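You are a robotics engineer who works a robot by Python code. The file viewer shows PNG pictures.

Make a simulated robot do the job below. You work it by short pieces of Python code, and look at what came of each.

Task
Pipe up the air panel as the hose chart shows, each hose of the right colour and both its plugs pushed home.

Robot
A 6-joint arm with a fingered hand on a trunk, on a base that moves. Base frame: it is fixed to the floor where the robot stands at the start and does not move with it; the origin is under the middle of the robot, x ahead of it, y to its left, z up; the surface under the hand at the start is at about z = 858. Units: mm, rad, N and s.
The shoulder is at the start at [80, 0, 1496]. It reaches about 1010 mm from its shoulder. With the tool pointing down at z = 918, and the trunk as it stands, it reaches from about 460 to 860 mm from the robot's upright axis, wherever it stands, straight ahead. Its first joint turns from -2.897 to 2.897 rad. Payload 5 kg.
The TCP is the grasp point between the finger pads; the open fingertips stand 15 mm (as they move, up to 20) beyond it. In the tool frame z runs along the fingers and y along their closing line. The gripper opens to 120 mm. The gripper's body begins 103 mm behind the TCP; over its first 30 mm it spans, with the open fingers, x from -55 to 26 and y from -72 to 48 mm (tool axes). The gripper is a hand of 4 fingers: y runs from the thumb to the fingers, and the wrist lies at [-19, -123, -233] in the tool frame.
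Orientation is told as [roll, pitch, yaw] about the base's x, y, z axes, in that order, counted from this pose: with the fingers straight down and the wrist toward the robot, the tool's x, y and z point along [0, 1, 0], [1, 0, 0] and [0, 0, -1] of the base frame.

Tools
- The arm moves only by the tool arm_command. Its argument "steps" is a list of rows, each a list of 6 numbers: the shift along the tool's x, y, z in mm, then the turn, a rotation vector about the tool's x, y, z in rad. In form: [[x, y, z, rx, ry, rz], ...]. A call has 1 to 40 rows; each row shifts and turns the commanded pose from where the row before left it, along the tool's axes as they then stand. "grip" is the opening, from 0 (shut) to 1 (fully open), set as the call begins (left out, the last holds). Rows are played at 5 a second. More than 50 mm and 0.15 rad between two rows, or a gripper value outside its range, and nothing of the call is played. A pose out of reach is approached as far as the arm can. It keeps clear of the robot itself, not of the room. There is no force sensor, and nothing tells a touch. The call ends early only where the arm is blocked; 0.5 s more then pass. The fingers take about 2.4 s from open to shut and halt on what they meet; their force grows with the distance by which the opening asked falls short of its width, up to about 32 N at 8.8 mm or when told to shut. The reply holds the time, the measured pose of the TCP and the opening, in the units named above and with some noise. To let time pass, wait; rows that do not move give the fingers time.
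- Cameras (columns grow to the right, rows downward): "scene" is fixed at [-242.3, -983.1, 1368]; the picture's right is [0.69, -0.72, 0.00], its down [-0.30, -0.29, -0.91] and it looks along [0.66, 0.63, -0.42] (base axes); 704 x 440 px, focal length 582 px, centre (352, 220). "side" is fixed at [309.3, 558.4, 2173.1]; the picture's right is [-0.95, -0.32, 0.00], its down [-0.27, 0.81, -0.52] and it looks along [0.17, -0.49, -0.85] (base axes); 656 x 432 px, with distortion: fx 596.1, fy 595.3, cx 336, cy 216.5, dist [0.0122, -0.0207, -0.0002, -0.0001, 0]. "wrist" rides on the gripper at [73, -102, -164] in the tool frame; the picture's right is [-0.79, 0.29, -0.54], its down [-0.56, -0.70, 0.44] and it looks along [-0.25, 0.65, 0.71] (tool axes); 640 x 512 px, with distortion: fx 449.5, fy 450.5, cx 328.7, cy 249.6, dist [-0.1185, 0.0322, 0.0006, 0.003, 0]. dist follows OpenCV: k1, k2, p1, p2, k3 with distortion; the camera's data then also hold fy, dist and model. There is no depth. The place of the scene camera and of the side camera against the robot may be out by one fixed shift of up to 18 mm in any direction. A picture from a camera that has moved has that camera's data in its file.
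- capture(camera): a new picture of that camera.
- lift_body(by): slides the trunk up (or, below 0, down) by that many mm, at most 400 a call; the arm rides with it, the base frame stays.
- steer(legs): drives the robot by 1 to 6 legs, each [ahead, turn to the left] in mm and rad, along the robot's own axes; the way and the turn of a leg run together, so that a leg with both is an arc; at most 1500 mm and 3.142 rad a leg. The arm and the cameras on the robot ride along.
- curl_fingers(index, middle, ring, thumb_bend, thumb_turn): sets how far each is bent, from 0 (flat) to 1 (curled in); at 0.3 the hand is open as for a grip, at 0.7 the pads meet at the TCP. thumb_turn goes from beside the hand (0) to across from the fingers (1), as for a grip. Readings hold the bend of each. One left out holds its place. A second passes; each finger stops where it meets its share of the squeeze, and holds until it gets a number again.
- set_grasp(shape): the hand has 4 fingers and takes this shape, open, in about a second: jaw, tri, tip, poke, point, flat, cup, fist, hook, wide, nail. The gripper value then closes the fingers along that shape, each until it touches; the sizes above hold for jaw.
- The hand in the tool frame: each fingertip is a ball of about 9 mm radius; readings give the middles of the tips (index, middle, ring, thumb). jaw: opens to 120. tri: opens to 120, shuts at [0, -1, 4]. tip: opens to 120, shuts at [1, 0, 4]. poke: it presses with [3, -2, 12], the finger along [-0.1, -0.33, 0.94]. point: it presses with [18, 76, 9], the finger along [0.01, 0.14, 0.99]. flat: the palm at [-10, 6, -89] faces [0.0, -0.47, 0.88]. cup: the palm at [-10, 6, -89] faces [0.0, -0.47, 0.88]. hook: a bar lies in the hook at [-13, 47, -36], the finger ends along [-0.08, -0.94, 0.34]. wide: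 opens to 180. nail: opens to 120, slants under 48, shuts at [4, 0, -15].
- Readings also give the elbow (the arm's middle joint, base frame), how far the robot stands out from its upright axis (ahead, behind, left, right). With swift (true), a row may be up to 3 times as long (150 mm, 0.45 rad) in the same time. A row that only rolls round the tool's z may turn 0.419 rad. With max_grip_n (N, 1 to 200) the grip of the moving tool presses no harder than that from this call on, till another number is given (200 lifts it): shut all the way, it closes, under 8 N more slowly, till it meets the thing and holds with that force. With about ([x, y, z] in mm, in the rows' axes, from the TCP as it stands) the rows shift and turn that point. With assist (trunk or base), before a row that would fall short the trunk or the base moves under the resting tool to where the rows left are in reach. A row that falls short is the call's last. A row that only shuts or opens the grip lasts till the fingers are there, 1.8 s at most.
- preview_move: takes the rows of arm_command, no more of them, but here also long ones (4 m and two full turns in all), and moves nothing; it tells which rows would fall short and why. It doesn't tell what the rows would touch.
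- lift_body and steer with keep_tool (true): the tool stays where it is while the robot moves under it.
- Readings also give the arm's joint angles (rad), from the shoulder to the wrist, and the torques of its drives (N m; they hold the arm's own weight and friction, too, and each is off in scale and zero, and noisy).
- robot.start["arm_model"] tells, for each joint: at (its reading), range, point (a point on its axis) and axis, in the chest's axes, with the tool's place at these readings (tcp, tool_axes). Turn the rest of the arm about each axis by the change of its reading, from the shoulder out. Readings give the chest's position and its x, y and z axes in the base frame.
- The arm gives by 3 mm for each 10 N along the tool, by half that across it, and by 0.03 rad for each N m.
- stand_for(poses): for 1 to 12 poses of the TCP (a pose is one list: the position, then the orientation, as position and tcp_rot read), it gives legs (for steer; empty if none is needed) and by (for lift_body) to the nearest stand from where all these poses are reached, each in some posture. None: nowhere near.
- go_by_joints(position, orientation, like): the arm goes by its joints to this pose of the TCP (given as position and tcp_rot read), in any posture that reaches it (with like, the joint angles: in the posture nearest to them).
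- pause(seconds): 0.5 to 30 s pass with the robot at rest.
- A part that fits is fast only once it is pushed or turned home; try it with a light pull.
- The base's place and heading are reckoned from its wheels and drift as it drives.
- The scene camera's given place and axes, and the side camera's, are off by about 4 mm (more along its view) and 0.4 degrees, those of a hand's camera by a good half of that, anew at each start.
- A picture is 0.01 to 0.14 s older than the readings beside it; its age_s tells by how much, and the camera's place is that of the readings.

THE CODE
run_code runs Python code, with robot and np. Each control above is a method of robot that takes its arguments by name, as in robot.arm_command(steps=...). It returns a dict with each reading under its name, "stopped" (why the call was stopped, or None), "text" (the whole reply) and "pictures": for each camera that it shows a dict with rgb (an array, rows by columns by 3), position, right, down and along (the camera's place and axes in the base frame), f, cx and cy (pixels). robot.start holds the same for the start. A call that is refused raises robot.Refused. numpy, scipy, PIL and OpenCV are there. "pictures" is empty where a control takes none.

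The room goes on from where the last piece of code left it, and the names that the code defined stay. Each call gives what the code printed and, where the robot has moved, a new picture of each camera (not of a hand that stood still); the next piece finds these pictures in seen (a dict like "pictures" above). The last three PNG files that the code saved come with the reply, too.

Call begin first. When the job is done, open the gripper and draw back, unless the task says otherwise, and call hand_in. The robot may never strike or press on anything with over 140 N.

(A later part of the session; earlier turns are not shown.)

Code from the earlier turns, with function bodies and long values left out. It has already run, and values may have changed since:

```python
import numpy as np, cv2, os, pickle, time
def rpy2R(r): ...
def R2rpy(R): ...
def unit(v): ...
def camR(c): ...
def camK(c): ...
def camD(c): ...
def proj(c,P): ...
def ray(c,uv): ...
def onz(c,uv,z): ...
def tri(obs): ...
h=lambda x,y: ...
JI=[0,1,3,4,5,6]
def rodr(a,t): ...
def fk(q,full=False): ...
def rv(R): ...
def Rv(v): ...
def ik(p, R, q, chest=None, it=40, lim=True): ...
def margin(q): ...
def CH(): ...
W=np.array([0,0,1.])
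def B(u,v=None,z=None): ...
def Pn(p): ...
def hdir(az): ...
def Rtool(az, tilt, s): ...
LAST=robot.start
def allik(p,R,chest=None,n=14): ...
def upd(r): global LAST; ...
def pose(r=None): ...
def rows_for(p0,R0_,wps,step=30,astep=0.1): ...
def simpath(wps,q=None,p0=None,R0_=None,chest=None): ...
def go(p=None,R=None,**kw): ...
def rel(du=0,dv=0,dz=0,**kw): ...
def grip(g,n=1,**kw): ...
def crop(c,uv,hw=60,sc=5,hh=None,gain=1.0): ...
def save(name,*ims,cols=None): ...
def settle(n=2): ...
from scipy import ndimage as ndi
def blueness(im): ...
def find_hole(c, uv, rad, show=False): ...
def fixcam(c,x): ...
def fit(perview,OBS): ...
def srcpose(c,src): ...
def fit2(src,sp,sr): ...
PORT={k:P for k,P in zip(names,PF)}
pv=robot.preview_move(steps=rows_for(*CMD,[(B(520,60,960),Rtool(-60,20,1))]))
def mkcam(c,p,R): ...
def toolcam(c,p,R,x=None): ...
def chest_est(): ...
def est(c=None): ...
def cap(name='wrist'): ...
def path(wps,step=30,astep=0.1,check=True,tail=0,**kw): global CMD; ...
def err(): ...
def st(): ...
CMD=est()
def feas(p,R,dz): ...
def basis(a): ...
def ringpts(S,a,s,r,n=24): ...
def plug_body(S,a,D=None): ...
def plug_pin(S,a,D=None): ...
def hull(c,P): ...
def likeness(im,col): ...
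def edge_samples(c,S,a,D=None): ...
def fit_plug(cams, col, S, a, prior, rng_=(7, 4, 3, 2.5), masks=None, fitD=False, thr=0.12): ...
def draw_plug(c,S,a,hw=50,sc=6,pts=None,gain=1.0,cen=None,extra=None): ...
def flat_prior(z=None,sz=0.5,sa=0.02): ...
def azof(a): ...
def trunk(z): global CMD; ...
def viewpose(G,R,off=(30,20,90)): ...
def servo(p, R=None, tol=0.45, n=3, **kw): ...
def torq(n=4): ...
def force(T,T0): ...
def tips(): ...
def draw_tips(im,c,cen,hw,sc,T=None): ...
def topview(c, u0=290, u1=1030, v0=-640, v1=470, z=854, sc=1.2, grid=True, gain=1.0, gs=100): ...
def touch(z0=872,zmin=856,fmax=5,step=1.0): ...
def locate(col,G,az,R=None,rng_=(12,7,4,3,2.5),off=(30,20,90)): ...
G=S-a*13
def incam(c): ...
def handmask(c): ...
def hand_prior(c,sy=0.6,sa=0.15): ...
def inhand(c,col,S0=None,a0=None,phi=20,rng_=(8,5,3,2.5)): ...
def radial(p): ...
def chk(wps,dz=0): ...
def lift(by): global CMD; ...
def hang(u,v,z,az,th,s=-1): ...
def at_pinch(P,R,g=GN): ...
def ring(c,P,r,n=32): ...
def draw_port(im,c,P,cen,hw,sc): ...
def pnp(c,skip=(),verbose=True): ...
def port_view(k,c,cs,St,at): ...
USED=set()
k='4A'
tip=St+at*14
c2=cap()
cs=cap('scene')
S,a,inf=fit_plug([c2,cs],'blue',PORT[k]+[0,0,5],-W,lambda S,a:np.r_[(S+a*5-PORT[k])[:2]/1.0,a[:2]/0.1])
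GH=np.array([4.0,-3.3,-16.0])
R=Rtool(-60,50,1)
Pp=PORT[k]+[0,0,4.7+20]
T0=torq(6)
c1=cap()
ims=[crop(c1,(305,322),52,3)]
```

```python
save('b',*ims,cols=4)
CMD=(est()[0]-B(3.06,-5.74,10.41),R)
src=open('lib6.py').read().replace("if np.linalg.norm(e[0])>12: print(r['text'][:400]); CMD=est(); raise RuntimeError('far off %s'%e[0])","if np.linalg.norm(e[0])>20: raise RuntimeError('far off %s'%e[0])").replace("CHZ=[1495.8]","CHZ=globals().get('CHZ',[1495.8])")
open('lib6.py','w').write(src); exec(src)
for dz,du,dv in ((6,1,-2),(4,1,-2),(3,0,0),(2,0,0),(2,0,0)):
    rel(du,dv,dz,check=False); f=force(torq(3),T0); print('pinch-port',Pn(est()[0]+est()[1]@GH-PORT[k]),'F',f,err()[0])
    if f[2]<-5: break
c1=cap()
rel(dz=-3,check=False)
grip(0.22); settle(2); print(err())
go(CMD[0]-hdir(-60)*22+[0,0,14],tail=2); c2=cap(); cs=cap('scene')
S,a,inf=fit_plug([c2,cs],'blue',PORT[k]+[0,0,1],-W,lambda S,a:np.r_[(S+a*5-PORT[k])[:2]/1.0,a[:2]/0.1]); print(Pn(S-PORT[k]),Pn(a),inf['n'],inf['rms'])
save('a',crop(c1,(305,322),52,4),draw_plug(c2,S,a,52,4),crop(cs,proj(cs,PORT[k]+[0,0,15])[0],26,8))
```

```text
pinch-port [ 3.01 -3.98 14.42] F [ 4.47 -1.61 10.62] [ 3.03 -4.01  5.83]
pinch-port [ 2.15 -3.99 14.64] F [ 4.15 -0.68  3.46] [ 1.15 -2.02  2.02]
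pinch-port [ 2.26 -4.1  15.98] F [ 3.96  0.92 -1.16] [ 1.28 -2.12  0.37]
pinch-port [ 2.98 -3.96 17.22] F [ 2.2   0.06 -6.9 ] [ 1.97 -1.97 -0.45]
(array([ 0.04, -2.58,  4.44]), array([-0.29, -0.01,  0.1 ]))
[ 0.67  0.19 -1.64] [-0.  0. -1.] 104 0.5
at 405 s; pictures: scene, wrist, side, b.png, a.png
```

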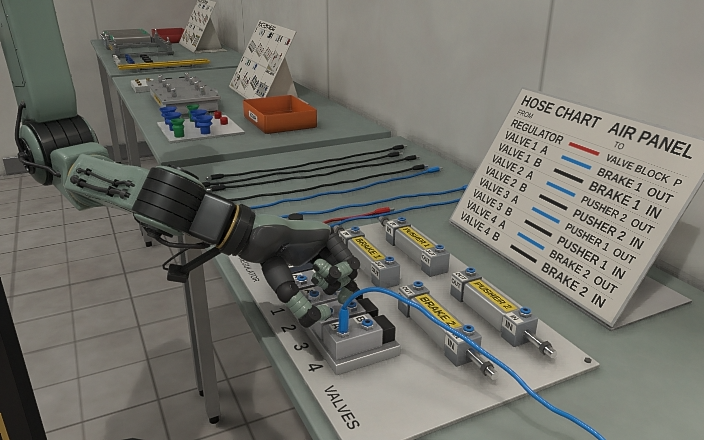

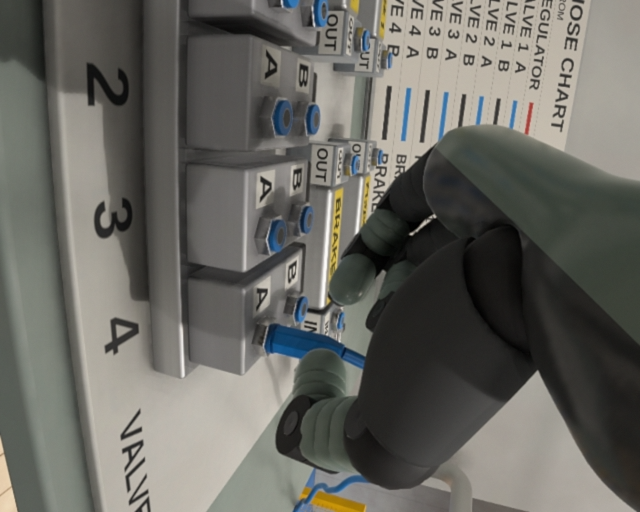

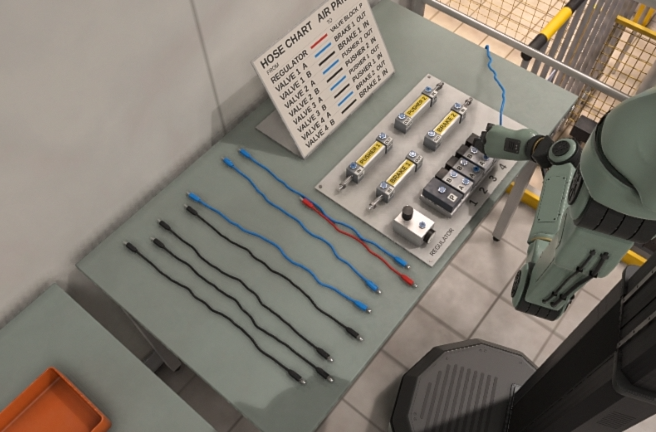

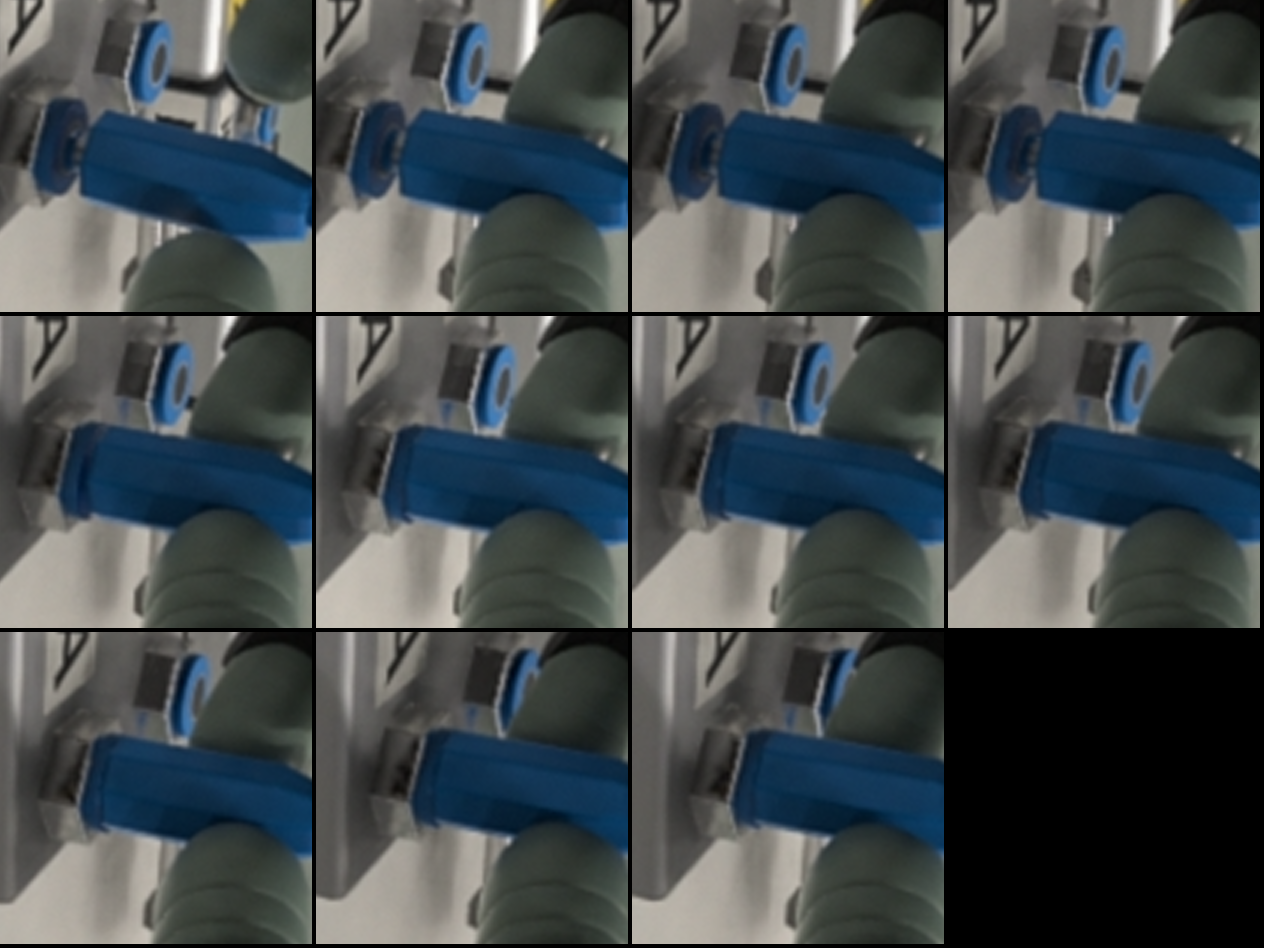

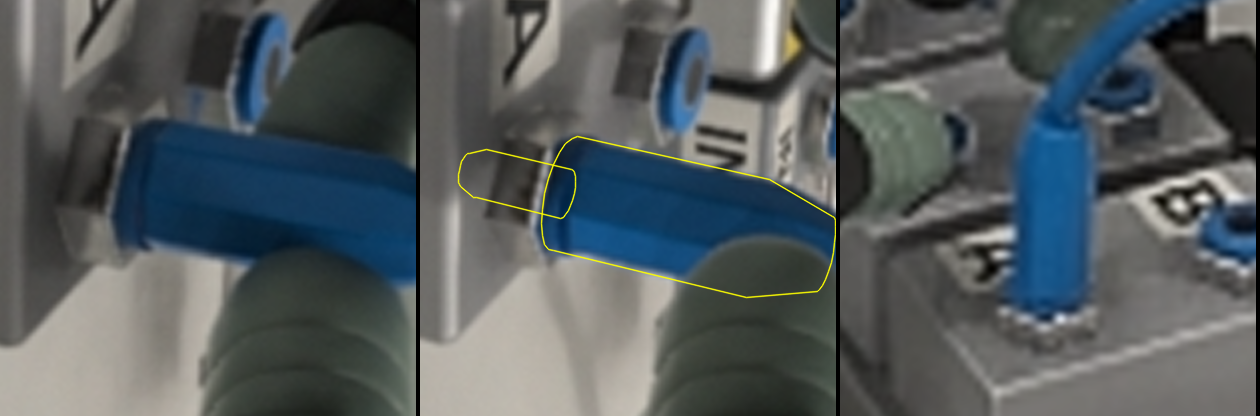

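```python
USED.add('4A'); CMD=(est()[0],CMD[1])
go(CMD[0]-hdir(-60)*40+[0,0,60],step=20)
go(B(470,-520,1080),Rtool(-90,10,1),tail=2); st()
c=cap(); cd=cap('side')
print(Pn(onz(cd,(487,46),856)))
save('a',topview(cd,300,850,-850,-200,sc=1.0),topview(c,300,850,-850,-200,sc=1.0))
```

```text
t 409.1 P [ 471.27 -519.01 1079.54] err [ 1.27  0.99 -0.46] [-0.15  0.26  0.18] w 27.4 q [ 1.44  0.64  1.41  0.48 -1.58 -1.03] chz 1496.4
[ 627.33 -801.36  856.  ]
at 409 s; pictures: scene, wrist, side, a.png
```

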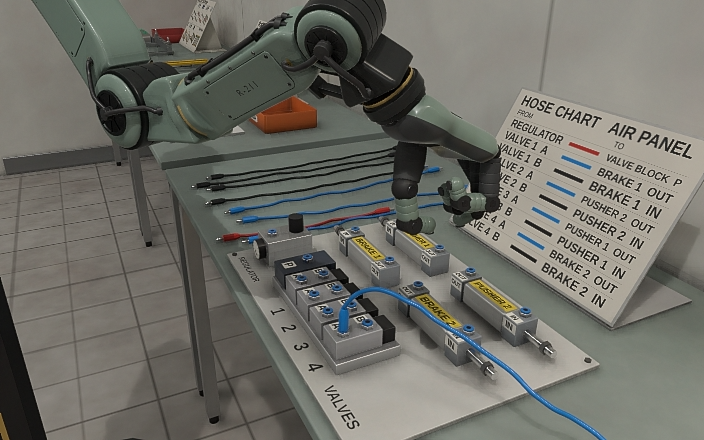

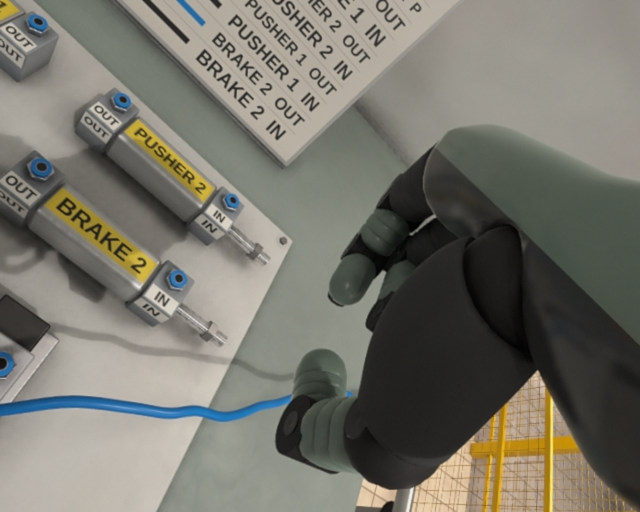

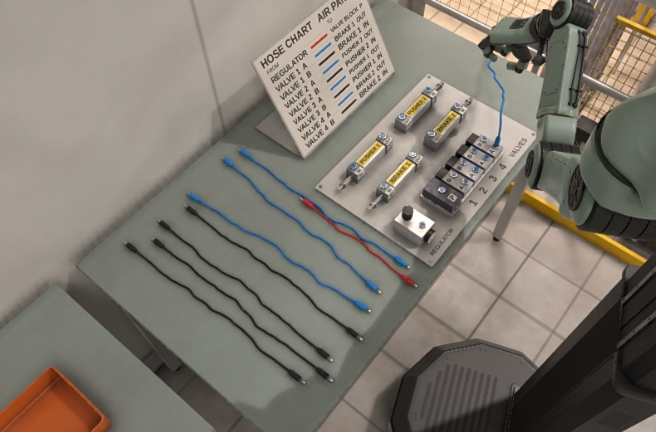

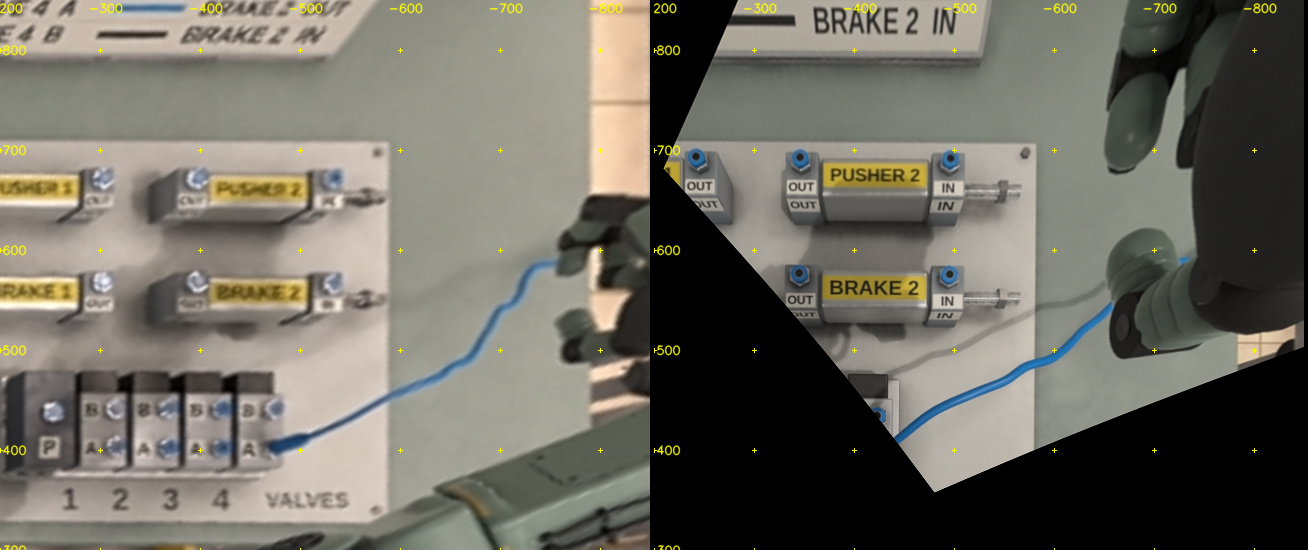

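```python
trunk(1300)
R=Rtool(-35,25,-1); p=B(620,-790,856)-R@np.array([50,50,190.]); print(Pn(p))
if chk([(p,R)]): go(p,R,tail=2)
st(); c=cap()
save('a',topview(c,450,750,-900,-550,sc=2.0,gs=50))
for az,th,s_ in ((-55,20,-1),(-55,0,-1),(-40,25,-1),(-20,25,-1)):
  for P in (B(620,-785,860),B(560,-730,860)):
    for dz in (-200,-300):
        f=feas(at_pinch(P,Rtool(az,th,s_))[0],Rtool(az,th,s_),dz); print(az,th,Pn(P)[:2],dz,None if f is None else (f[0][JI],round(margin(f[0]),2),Pn(f[1]).round()))
```

```text
[ 545.78 -676.99 1007.07]
sim err 0.0 margin 0.13 jump 0.12 [ 1.23  1.02  0.93 -0.52 -1.38  1.4 ]
t 418.1 P [ 545.35 -676.7  1007.02] err [-0.43  0.3  -0.05] [-0.04 -0.03 -0.05] w 27.4 q [ 1.23  1.02  0.93 -0.52 -1.38  1.4 ] chz 1302.5
-55 20 [ 620. -785.] -200 None
-55 20 [ 620. -785.] -300 None
-55 20 [ 560. -730.] -200 None
-55 20 [ 560. -730.] -300 None
-55 0 [ 620. -785.] -200 None
-55 0 [ 620. -785.] -300 None
-55 0 [ 560. -730.] -200 None
-55 0 [ 560. -730.] -300 None
-40 25 [ 620. -785.] -200 None
-40 25 [ 620. -785.] -300 None
-40 25 [ 560. -730.] -200 None
-40 25 [ 560. -730.] -300 None
-20 25 [ 620. -785.] -200 None
-20 25 [ 620. -785.] -300 None
-20 25 [ 560. -730.] -200 None
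-20 25 [ 560. -730.] -300 (array([ 1.31,  1.28,  0.21, -0.42, -0.82,  1.29]), np.float64(0.17), array([ 304., -301., 1115.]))
at 418 s; pictures: scene, wrist, side, a.png
```

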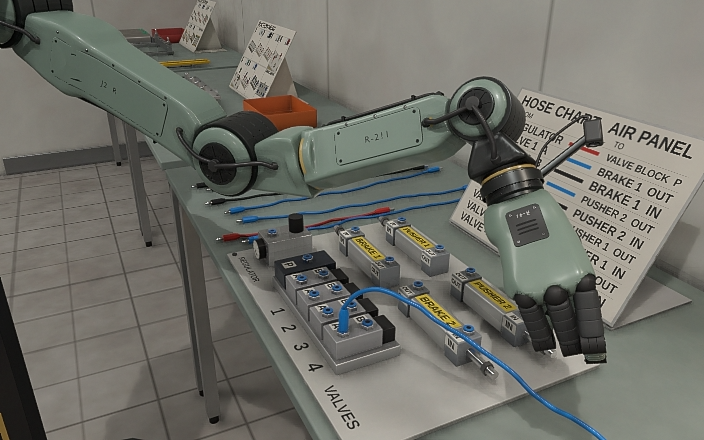

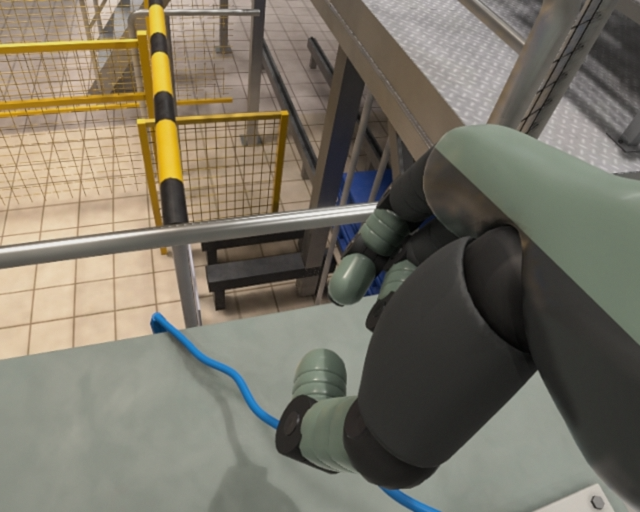

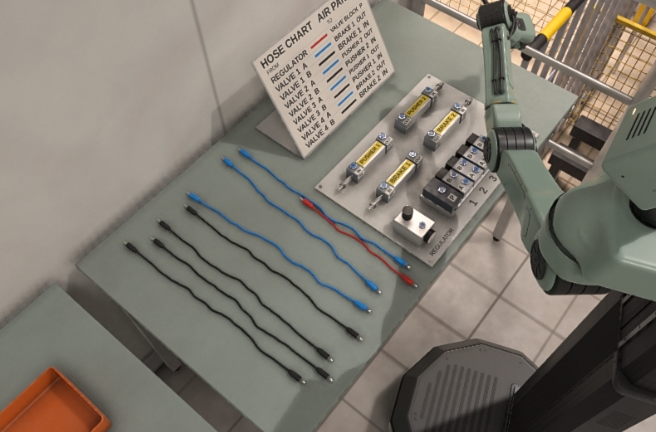

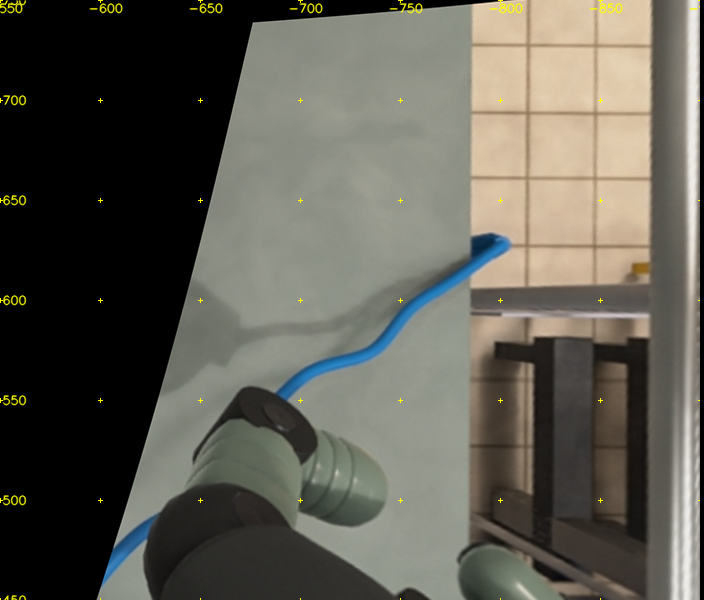

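```python
lib14 = r'''
def colmap(c,col):
    L=likeness(c['rgb'],col); m=L>(0.5 if col!='black' else 0.75)
    return cv2.GaussianBlur(np.clip(L,0,1)*m,(0,0),1.0)
def ray_match(c1,uv,others,col,zr=(850,1010)):
    o,d=ray(c1,uv); zs=np.arange(zr[0],zr[1],0.5); P=o+np.outer((zs-o[2])/d[2],d); sc_=np.ones(len(zs))
    for c in others:
        q=proj(c,P); sc_*=ndi.map_coordinates(colmap(c,col),[q[:,1],q[:,0]],order=1)
    i=sc_.argmax(); return P[i],sc_[i]
'''
open('lib14.py','w').write(lib14); exec(lib14)
cs=cap('scene'); cd=cap('side'); m=colmap(cs,'blue')
for x in (360,390,420,450,480,510,530,550,570,590,600):
    y0={360:291,390:292,420:309,450:333,480:351,510:373,530:393,550:408,570:417,590:430,600:437}[x]
    ys=np.arange(y0-5,min(440,y0+6)); y=(m[ys,x]*ys).sum()/m[ys,x].sum()
    P,s_=ray_match(cs,(x,y),[c],'blue'); print(x,round(y,1),Pn(P),round(s_,2))
m=colmap(c,'blue')
for x,y0 in ((175,335),(200,357),(220,367),(240,383),(255,408),(270,421),(395,495),(420,507)):
    ys=np.arange(y0-9,min(512,y0+10)); y=(m[ys,x]*ys).sum()/m[ys,x].sum(); print(x,[Pn(onz(c,(x,y),z))[:2] for z in (853,865,880,895)])
```

```text
360 292.2 [ 498.8  -257.58  850.  ] 0.0
390 292.2 [ 544.58 -279.73  850.  ] 0.0
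420 307.6 [ 564.57 -342.28  850.  ] 0.0
450 329.6 [ 572.76 -413.99  850.  ] 0.0
480 349.3 [ 583.38 -473.52  850.  ] 0.0
510 371.1 [ 509.85 -609.57  936.  ] 0.99
530 391.5 [ 586.21 -574.69  850.  ] 0.0
550 406.4 [ 589.72 -607.3   850.  ] 0.0
570 416.5 [ 453.32 -742.44 1003.5 ] 0.46
590 429.7 [ 564.44 -686.61  891.5 ] 1.0
600 436.8 [ 569.48 -696.85  888.  ] 1.0
175 [array([ 614.73, -782.92]), array([ 614.22, -776.  ]), array([ 613.59, -767.35]), array([ 612.95, -758.7 ])]
200 [array([ 598.03, -758.09]), array([ 598.12, -752.06]), array([ 598.24, -744.53]), array([ 598.35, -736.99])]
220 [array([ 584.21, -745.94]), array([ 584.8 , -740.35]), array([ 585.53, -733.36]), array([ 586.26, -726.37])]
240 [array([ 571.71, -728.98]), array([ 572.74, -724.  ]), array([ 574.04, -717.77]), array([ 575.33, -711.54])]
255 [array([ 564.73, -707.37]), array([ 566.01, -703.16]), array([ 567.62, -697.9 ]), array([ 569.22, -692.63])]
270 [array([ 556.14, -695.12]), array([ 557.73, -691.35]), array([ 559.72, -686.63]), array([ 561.72, -681.92])]
395 [array([ 483.98, -620.79]), array([ 488.16, -619.68]), array([ 493.38, -618.3 ]), array([ 498.61, -616.92])]
420 [array([ 469.73, -607.7 ]), array([ 474.42, -607.06]), array([ 480.29, -606.27]), array([ 486.15, -605.47])]
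at 418 s; pictures: none, as the robot has not moved
```

```python
Ph=B(571,-702,886.5); R=Rtool(-60,35,1)
wps=[at_pinch(Ph+[0,0,110]+B(-30,30,0),Rtool(-90,5,1),GH),at_pinch(Ph+[0,0,45],R,GH)]
if chk(wps+[at_pinch(Ph,R,GH)]): path(wps,tail=2)
c=cap(); cs=cap('scene'); m=colmap(cs,'blue')
for x,y0 in ((570,417),(590,430),(600,437)):
    ys=np.arange(y0-5,min(440,y0+6)); y=(m[ys,x]*ys).sum()/m[ys,x].sum()
    P,s_=ray_match(cs,(x,y),[c],'blue',zr=(850,930)); print(x,round(y,1),Pn(P),round(s_,2))
im=c['rgb'].copy(); cv2.drawMarker(im,tuple(proj(c,Ph)[0].round().astype(int).tolist()),(255,255,0)); save('a',im)
```

```text
sim err 64.2 margin 0.00 jump 0.27 [ 1.47  1.27  0.03  0.8  -0.92 -2.18]
570 416.5 [ 599.21 -631.71  850.  ] 0.0
590 429.7 [ 564.44 -686.61  891.5 ] 1.0
600 436.8 [ 569.48 -696.85  888.  ] 1.0
at 418 s; pictures: a.png
```

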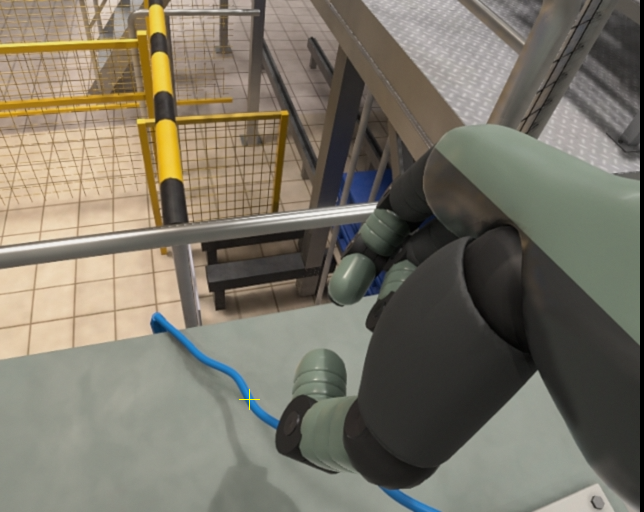

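```python
for az,th in ((-60,35),(-75,35),(-75,45),(-85,40)):
    for dz in (-200,-300):
        R=Rtool(az,th,1); f=feas(at_pinch(Ph,R,GH)[0],R,dz); print(az,th,dz,None if f is None else (f[0][JI],round(margin(f[0]),2),Pn(f[1]).round()))
R=Rtool(-75,42,1)
for w in ([at_pinch(B(500,-620,1020),Rtool(-90,15,1),GH)],[at_pinch(B(500,-620,1020),Rtool(-90,15,1),GH),at_pinch(Ph+[0,0,50],R,GH)],[at_pinch(B(500,-620,1020),Rtool(-90,15,1),GH),at_pinch(Ph+[0,0,50],R,GH),at_pinch(Ph,R,GH)]):
    chk(w); chk(w,-80)
```

```text
-60 35 -200 None
-60 35 -300 None
-75 35 -200 None
-75 35 -300 None
-75 45 -200 None
-75 45 -300 (array([ 1.42,  1.07,  0.68,  0.59, -0.95, -1.75]), np.float64(0.65), array([ 256., -302., 1034.]))
-85 40 -200 None
-85 40 -300 (array([ 1.39,  1.09,  0.68,  0.41, -0.94, -1.47]), np.float64(0.64), array([ 268., -298., 1041.]))
sim err 0.0 margin 0.49 jump 0.12 [ 1.46  1.01  1.03  0.46 -1.51 -1.1 ]
sim err 0.0 margin 0.38 jump 0.18 [ 1.46  1.11  1.05  0.46 -1.63 -1.04]
sim err 0.0 margin 0.31 jump 0.27 [ 1.42  1.16  0.34  0.7  -0.8  -1.91]
sim err 0.0 margin 0.38 jump 0.18 [ 1.42  1.13  0.65  0.57 -1.02 -1.7 ]
sim err 68.3 margin 0.16 jump 0.27 [ 1.42  1.05  0.44  0.65 -0.78 -1.87]
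sim err 0.0 margin 0.38 jump 0.18 [ 1.42  1.12  0.51  0.63 -0.9  -1.8 ]
at 418 s; pictures: none, as the robot has not moved
```

```python
go(*at_pinch(B(500,-620,1020),Rtool(-90,15,1),GH))
trunk(1200); grip(0.27)
R=Rtool(-72,42,1)
wps=[at_pinch(Ph+[0,0,45],R,GH)]
if chk(wps+[at_pinch(Ph,R,GH)]): path(wps,tail=2)
st(); c1=cap(); 
for uv in ((249,399),(240,383),(262,414)):
    P,s_=ray_match(c,uv,[c1],'blue',zr=(850,930)); print(Pn(P),round(s_,2))
im=c1['rgb'].copy(); cv2.drawMarker(im,tuple(proj(c1,Ph)[0].round().astype(int).tolist()),(255,255,0)); save('a',im)
```

```text
sim err 0.0 margin 0.43 jump 0.16 [ 1.43  1.14  0.54  0.65 -0.98 -1.82]
t 428.1 P [ 578.37 -713.4   922.28] err [-0.    0.59 -0.01] [ 0.2  -0.27  0.09] w 32.2 q [ 1.43  1.17  0.61  0.62 -1.06 -1.75] chz 1195.7
[ 570.8  -703.01  884.5 ] 1.0
[ 573.96 -718.11  879.  ] 1.0
[ 565.32 -688.5   891.  ] 1.0
at 428 s; pictures: scene, wrist, side, a.png
```

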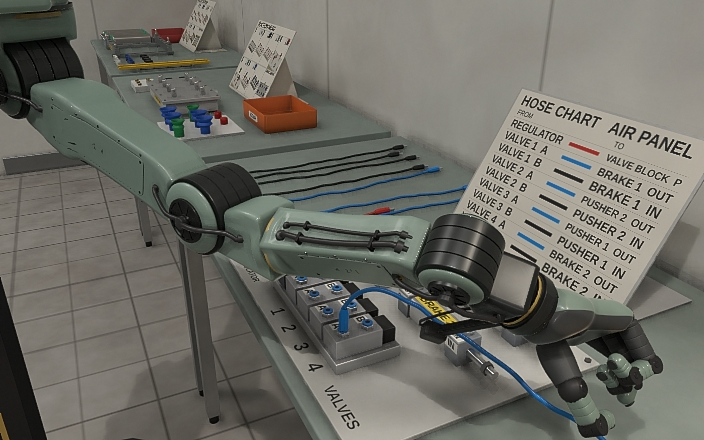

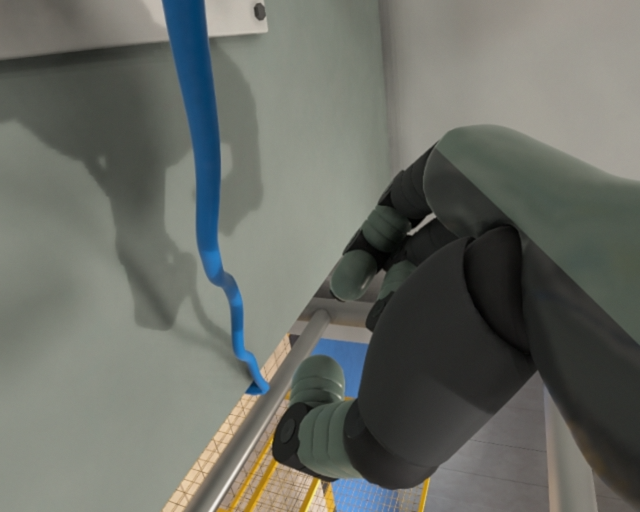

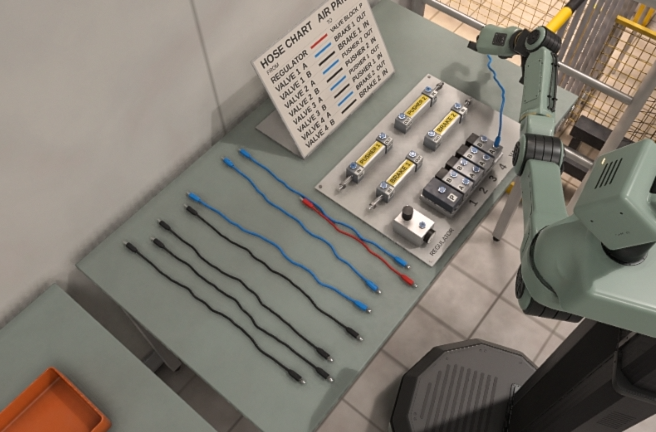

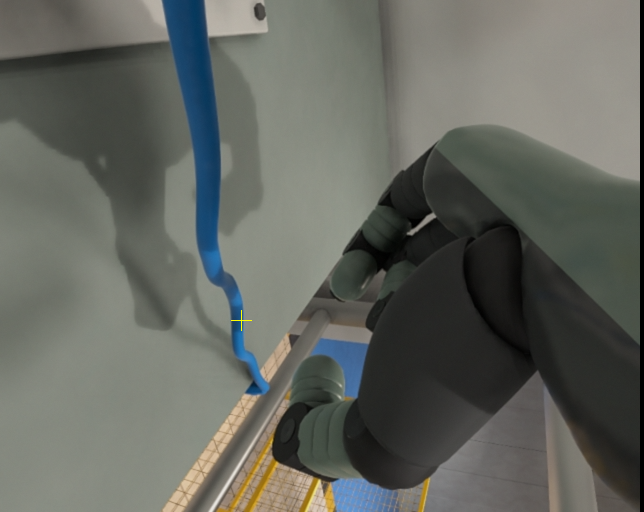

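```python
Ph=B(570.8,-703,884)
print(servo(at_pinch(Ph+B(0,0,-1),R,GH)[0],R,tol=0.8,step=15)); c1=cap()
grip(0,max_grip_n=10); settle(2); print(LAST['gripper_width'],*tips()); c2=cap()
go(*at_pinch(B(560,-700,910),R,GH),step=10); c3=cap()
wps=[at_pinch(B(480,-680,915),Rtool(-60,30,1),GH),at_pinch(B(420,-660,900),Rtool(-45,20,1),GH)]
if chk(wps): path(wps,step=10,astep=0.05,tail=2)
save('a',crop(c1,(325,330),60,3),crop(c2,(325,330),60,3),crop(c3,(325,330),60,3),topview(cap('side'),300,750,-850,-400,sc=0.8))
```

```text
[-0.6  -0.3  -0.14]
0.3 [  7.    6.4 -14.4] [  4.7 -13.1 -16.8]
sim err 23.3 margin 0.03 jump 0.37 [ 1.63  1.26  0.43  0.71 -1.71 -2.08]
at 434 s; pictures: scene, wrist, side, a.png
```

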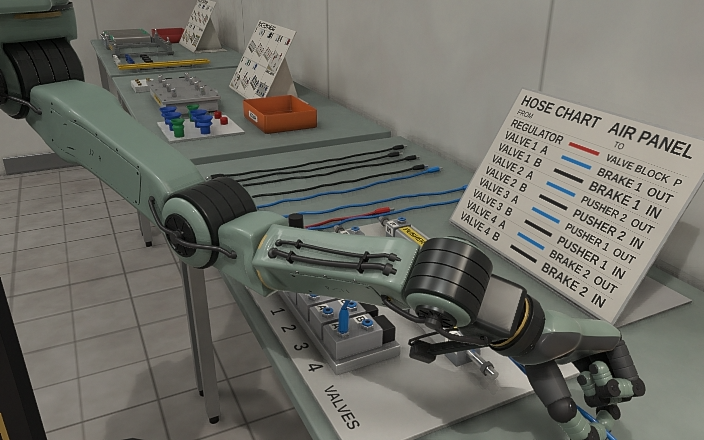

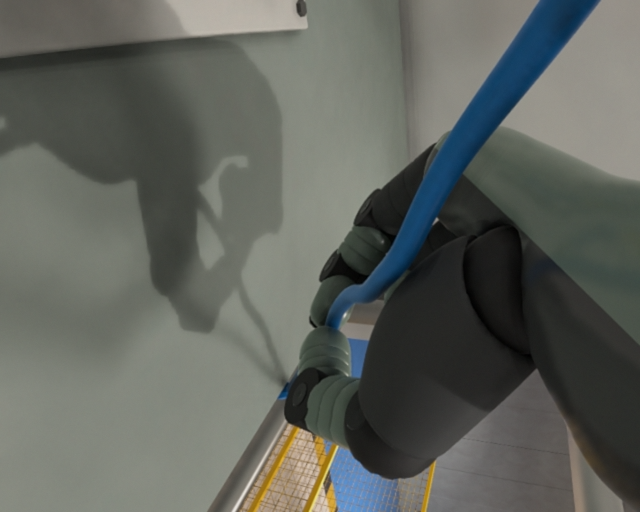

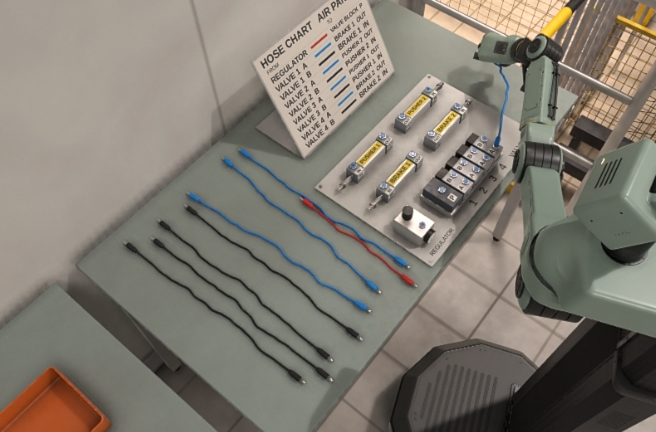

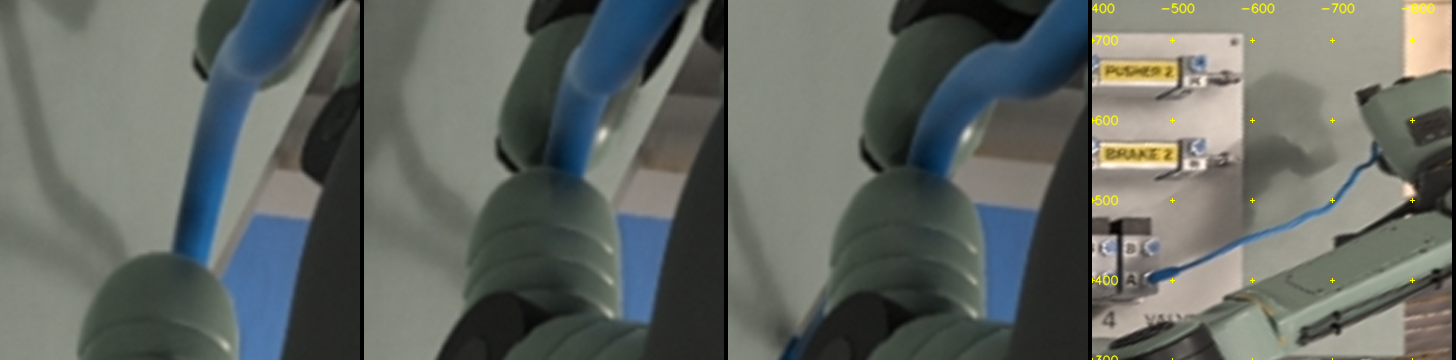

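```python
wps=[at_pinch(B(500,-670,920),Rtool(-72,38,1),GH),at_pinch(B(440,-640,915),Rtool(-65,35,1),GH)]
if chk(wps): path(wps,step=10,astep=0.05,tail=2)
st()
save('a',topview(cap('side'),300,750,-850,-400,sc=1.2))
```

```text
sim err 0.0 margin 0.45 jump 0.17 [ 1.59  0.89  1.2   0.7  -1.56 -1.7 ]
t 438.0 P [ 448.06 -650.11  904.58] err [-0.19 -0.22  0.39] [ 0.16 -0.11 -0.2 ] w 0.3 q [ 1.59  0.9   1.19  0.7  -1.55 -1.7 ] chz 1195.7
at 438 s; pictures: scene, wrist, side, a.png
```

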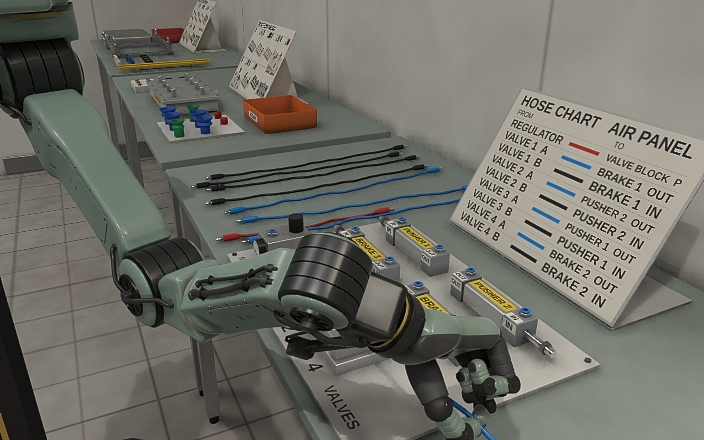

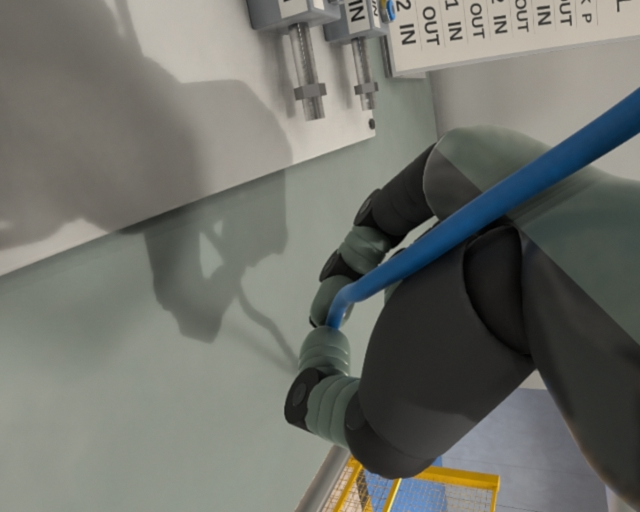

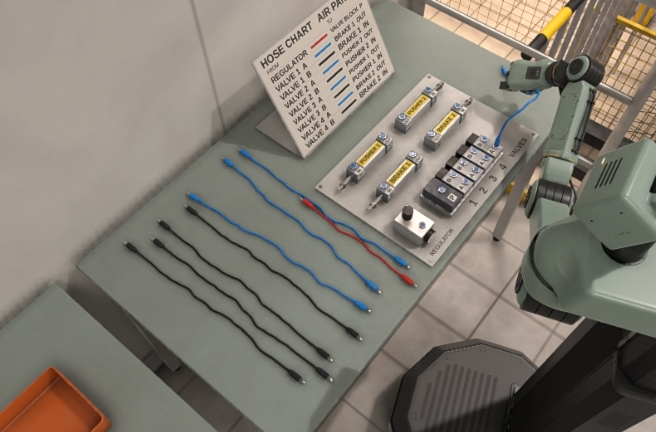

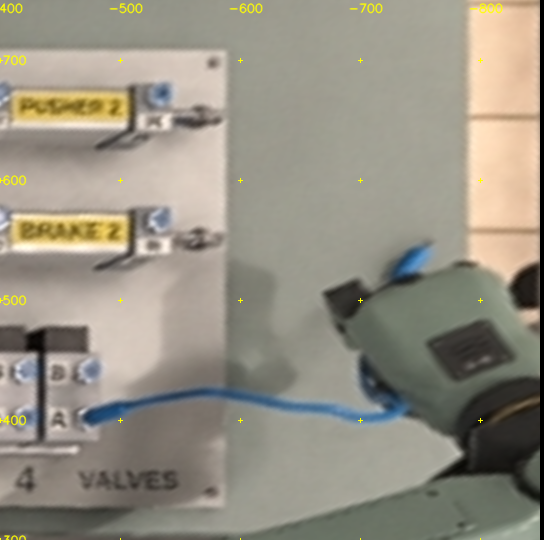

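```python
wps=[at_pinch(B(385,-665,900),Rtool(-58,32,1),GH),at_pinch(B(352,-675,872),Rtool(-48,28,1),GH)]
if chk(wps): path(wps,step=10,astep=0.05,tail=2)
st(); print(Pn(LAST['elbow'])); i1=topview(cap('side'),300,750,-850,-400,sc=1.0)
grip(0.2,max_grip_n=200); settle(3); i2=topview(cap('side'),300,750,-850,-400,sc=1.0)
save('a',i1,i2)
```

```text
sim err 0.0 margin 0.35 jump 0.28 [ 1.74  1.18  0.51  0.79 -1.64 -2.21]
t 440.9 P [ 362.38 -680.01  858.49] err [ 0.54  0.99 -1.26] [-0.08 -0.22 -0.17] w 0.3 q [ 1.74  1.18  0.5   0.79 -1.64 -2.21] chz 1195.7
[ 143.7  -355.92 1076.8 ]
at 443 s; pictures: scene, wrist, side, a.png
```

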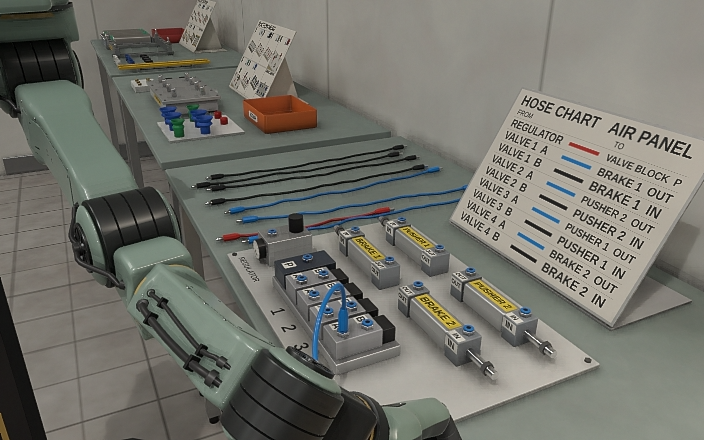

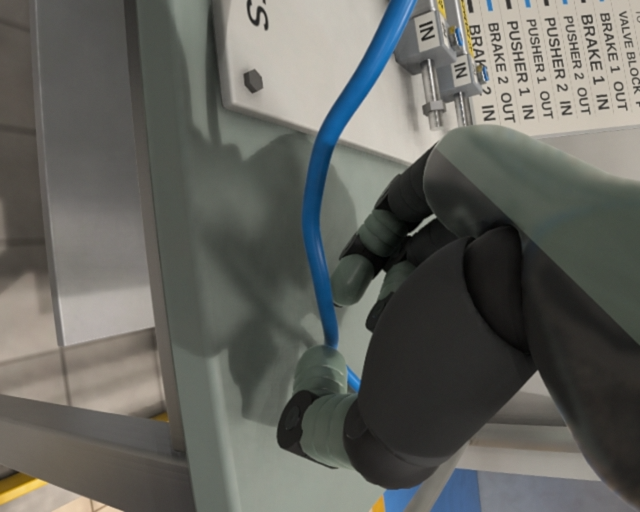

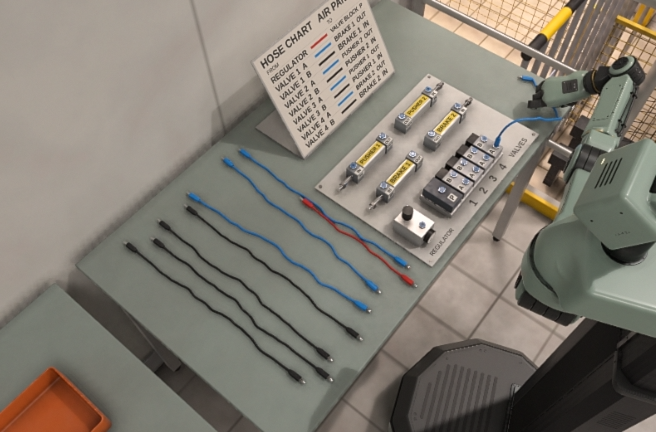

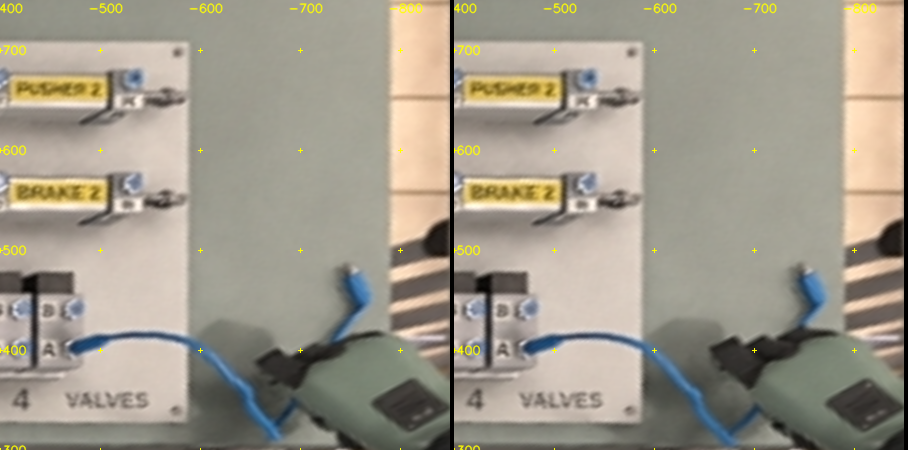

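```python
go(CMD[0]+B(15,-10,50),step=10)
go(*at_pinch(B(400,-700,1000),Rtool(-70,10,1),GH))
trunk(1280)
G=B(468,-755,856.5); R=Rtool(20,25,-1)
pv,_=viewpose(G,R,(40,20,80))
wps=[(pv+[0,0,50],R),(pv,R)]
if chk(wps+[at_pinch(G,Rtool(25,30,-1))]): path(wps,tail=2)
st(); c=cap(); print(Pn(LAST['elbow']))
save('a',crop(c,proj(c,G)[0],80,4),topview(cap('side'),300,750,-850,-400,sc=1.0))
```

```text
Traceback (most recent call last):
  File "code47", line 3, in <module>
    go(*at_pinch(B(400,-700,1000),Rtool(-70,10,1),GH))
    ~~^^^^^^^^^^^^^^^^^^^^^^^^^^^^^^^^^^^^^^^^^^^^^^^^
RuntimeError: preview: row 1, 3, 4, 5 (row 1: the arm is stretched; short by 9.0 mm and 0.052 rad; no clear posture reaches the last pose from here; it does with the tool turned by [-0.524, 0.0, 0.0] rad about the base axes; with assist the robot looks for a place from which the rows are in reach)
at 445 s; pictures: scene, wrist, side
```

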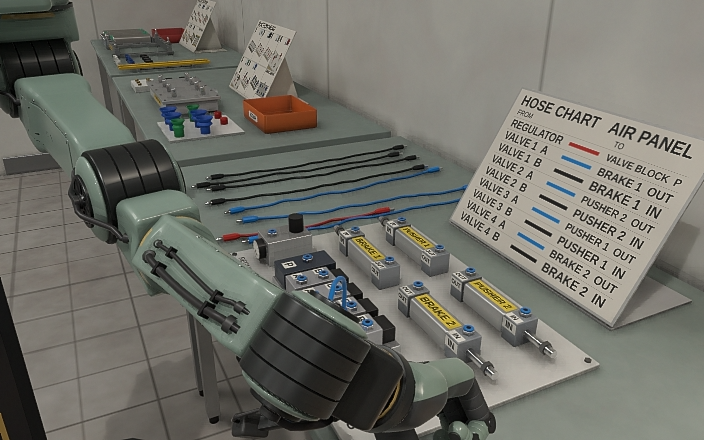

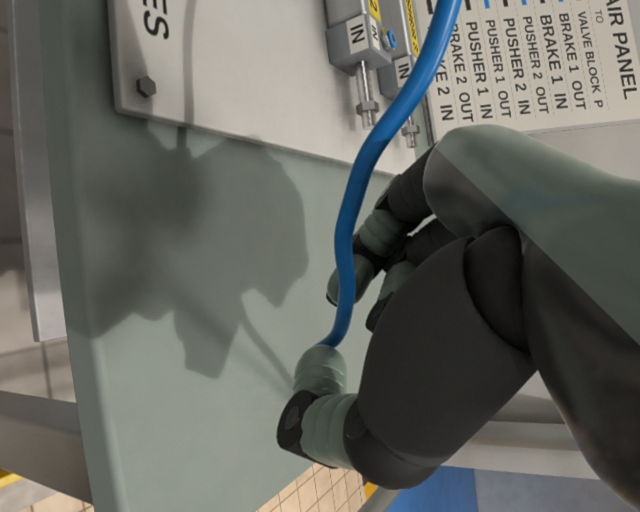

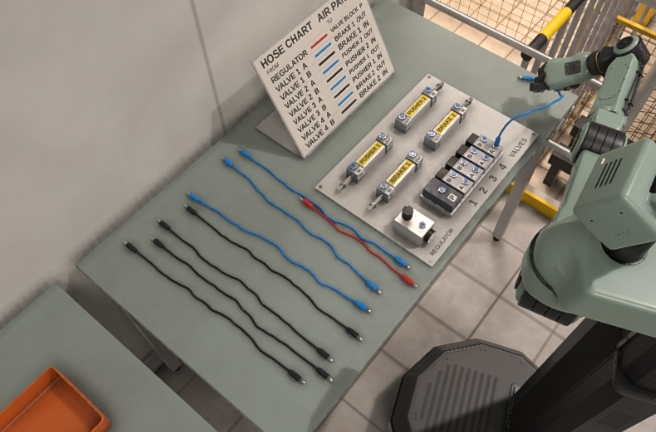

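```python
rel(dz=-20,step=8); grip(0.62); settle(3); c1=cap(); print(*tips())
rel(dz=45,step=10,tail=2); c2=cap()
save('a',c1['rgb'],topview(cap('side'),300,750,-850,-400,sc=1.1))
```

```text
[ 0.  46.8  5.8] [  0.  -46.9   3. ]
at 450 s; pictures: scene, wrist, side, a.png
```

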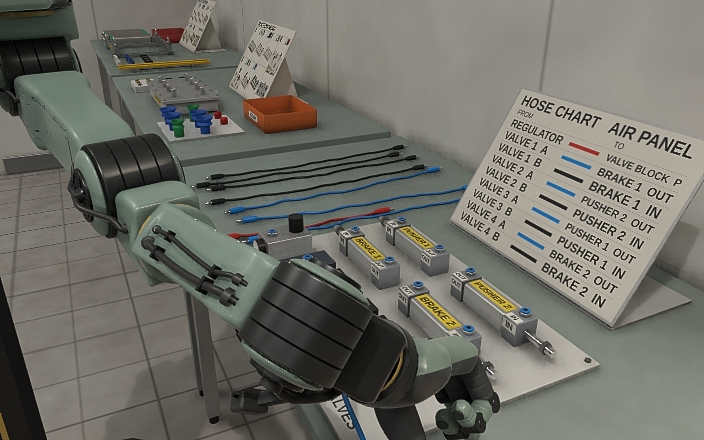

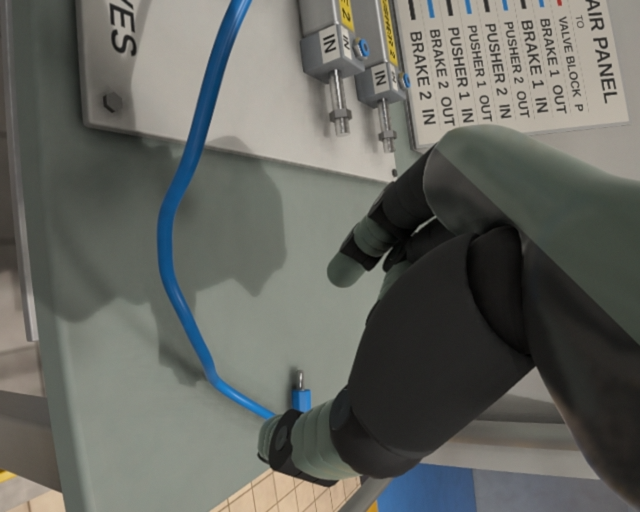

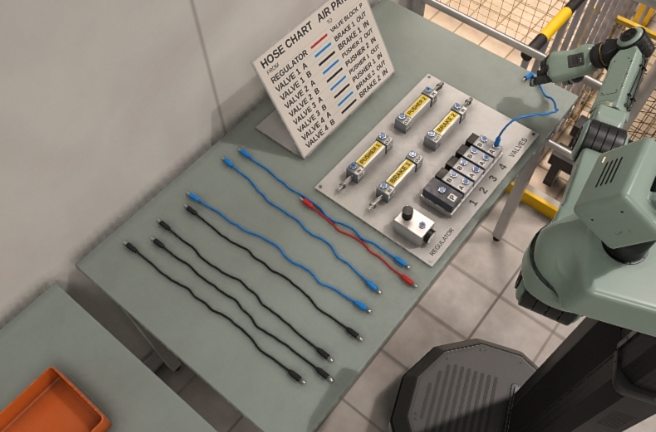

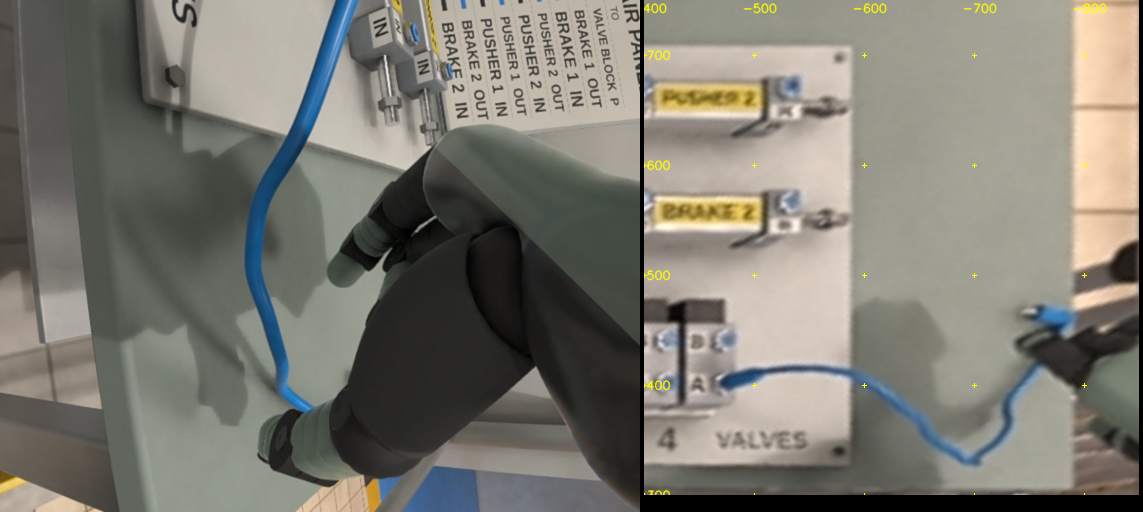

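```python
R=Rtool(-85,30,1); G=B(463,-765,856.5)
p=G-R@np.array([90,20,70.]); print(Pn(p))
wps=[(CMD[0]+B(20,30,30),Rtool(-70,32,1)),(p,R)]
if chk(wps): path(wps,tail=2)
st(); c=cap(); save('a',crop(c,proj(c,G)[0],90,4),topview(c,300,550,-850,-600,sc=2.8,gs=50))
```

```text
[ 446.82 -809.52  962.12]
sim err 42.2 margin 0.00 jump 0.49 [ 1.61  1.52  0.03  0.59 -0.99 -1.68]
t 450.0 P [ 377.77 -691.81  935.35] err [ 0.93 -0.81  0.6 ] [-0.06 -0.14 -0.32] w 74.0 q [ 1.72  1.33  0.38  0.79 -1.64 -2.18] chz 1198.9
at 450 s; pictures: a.png
```

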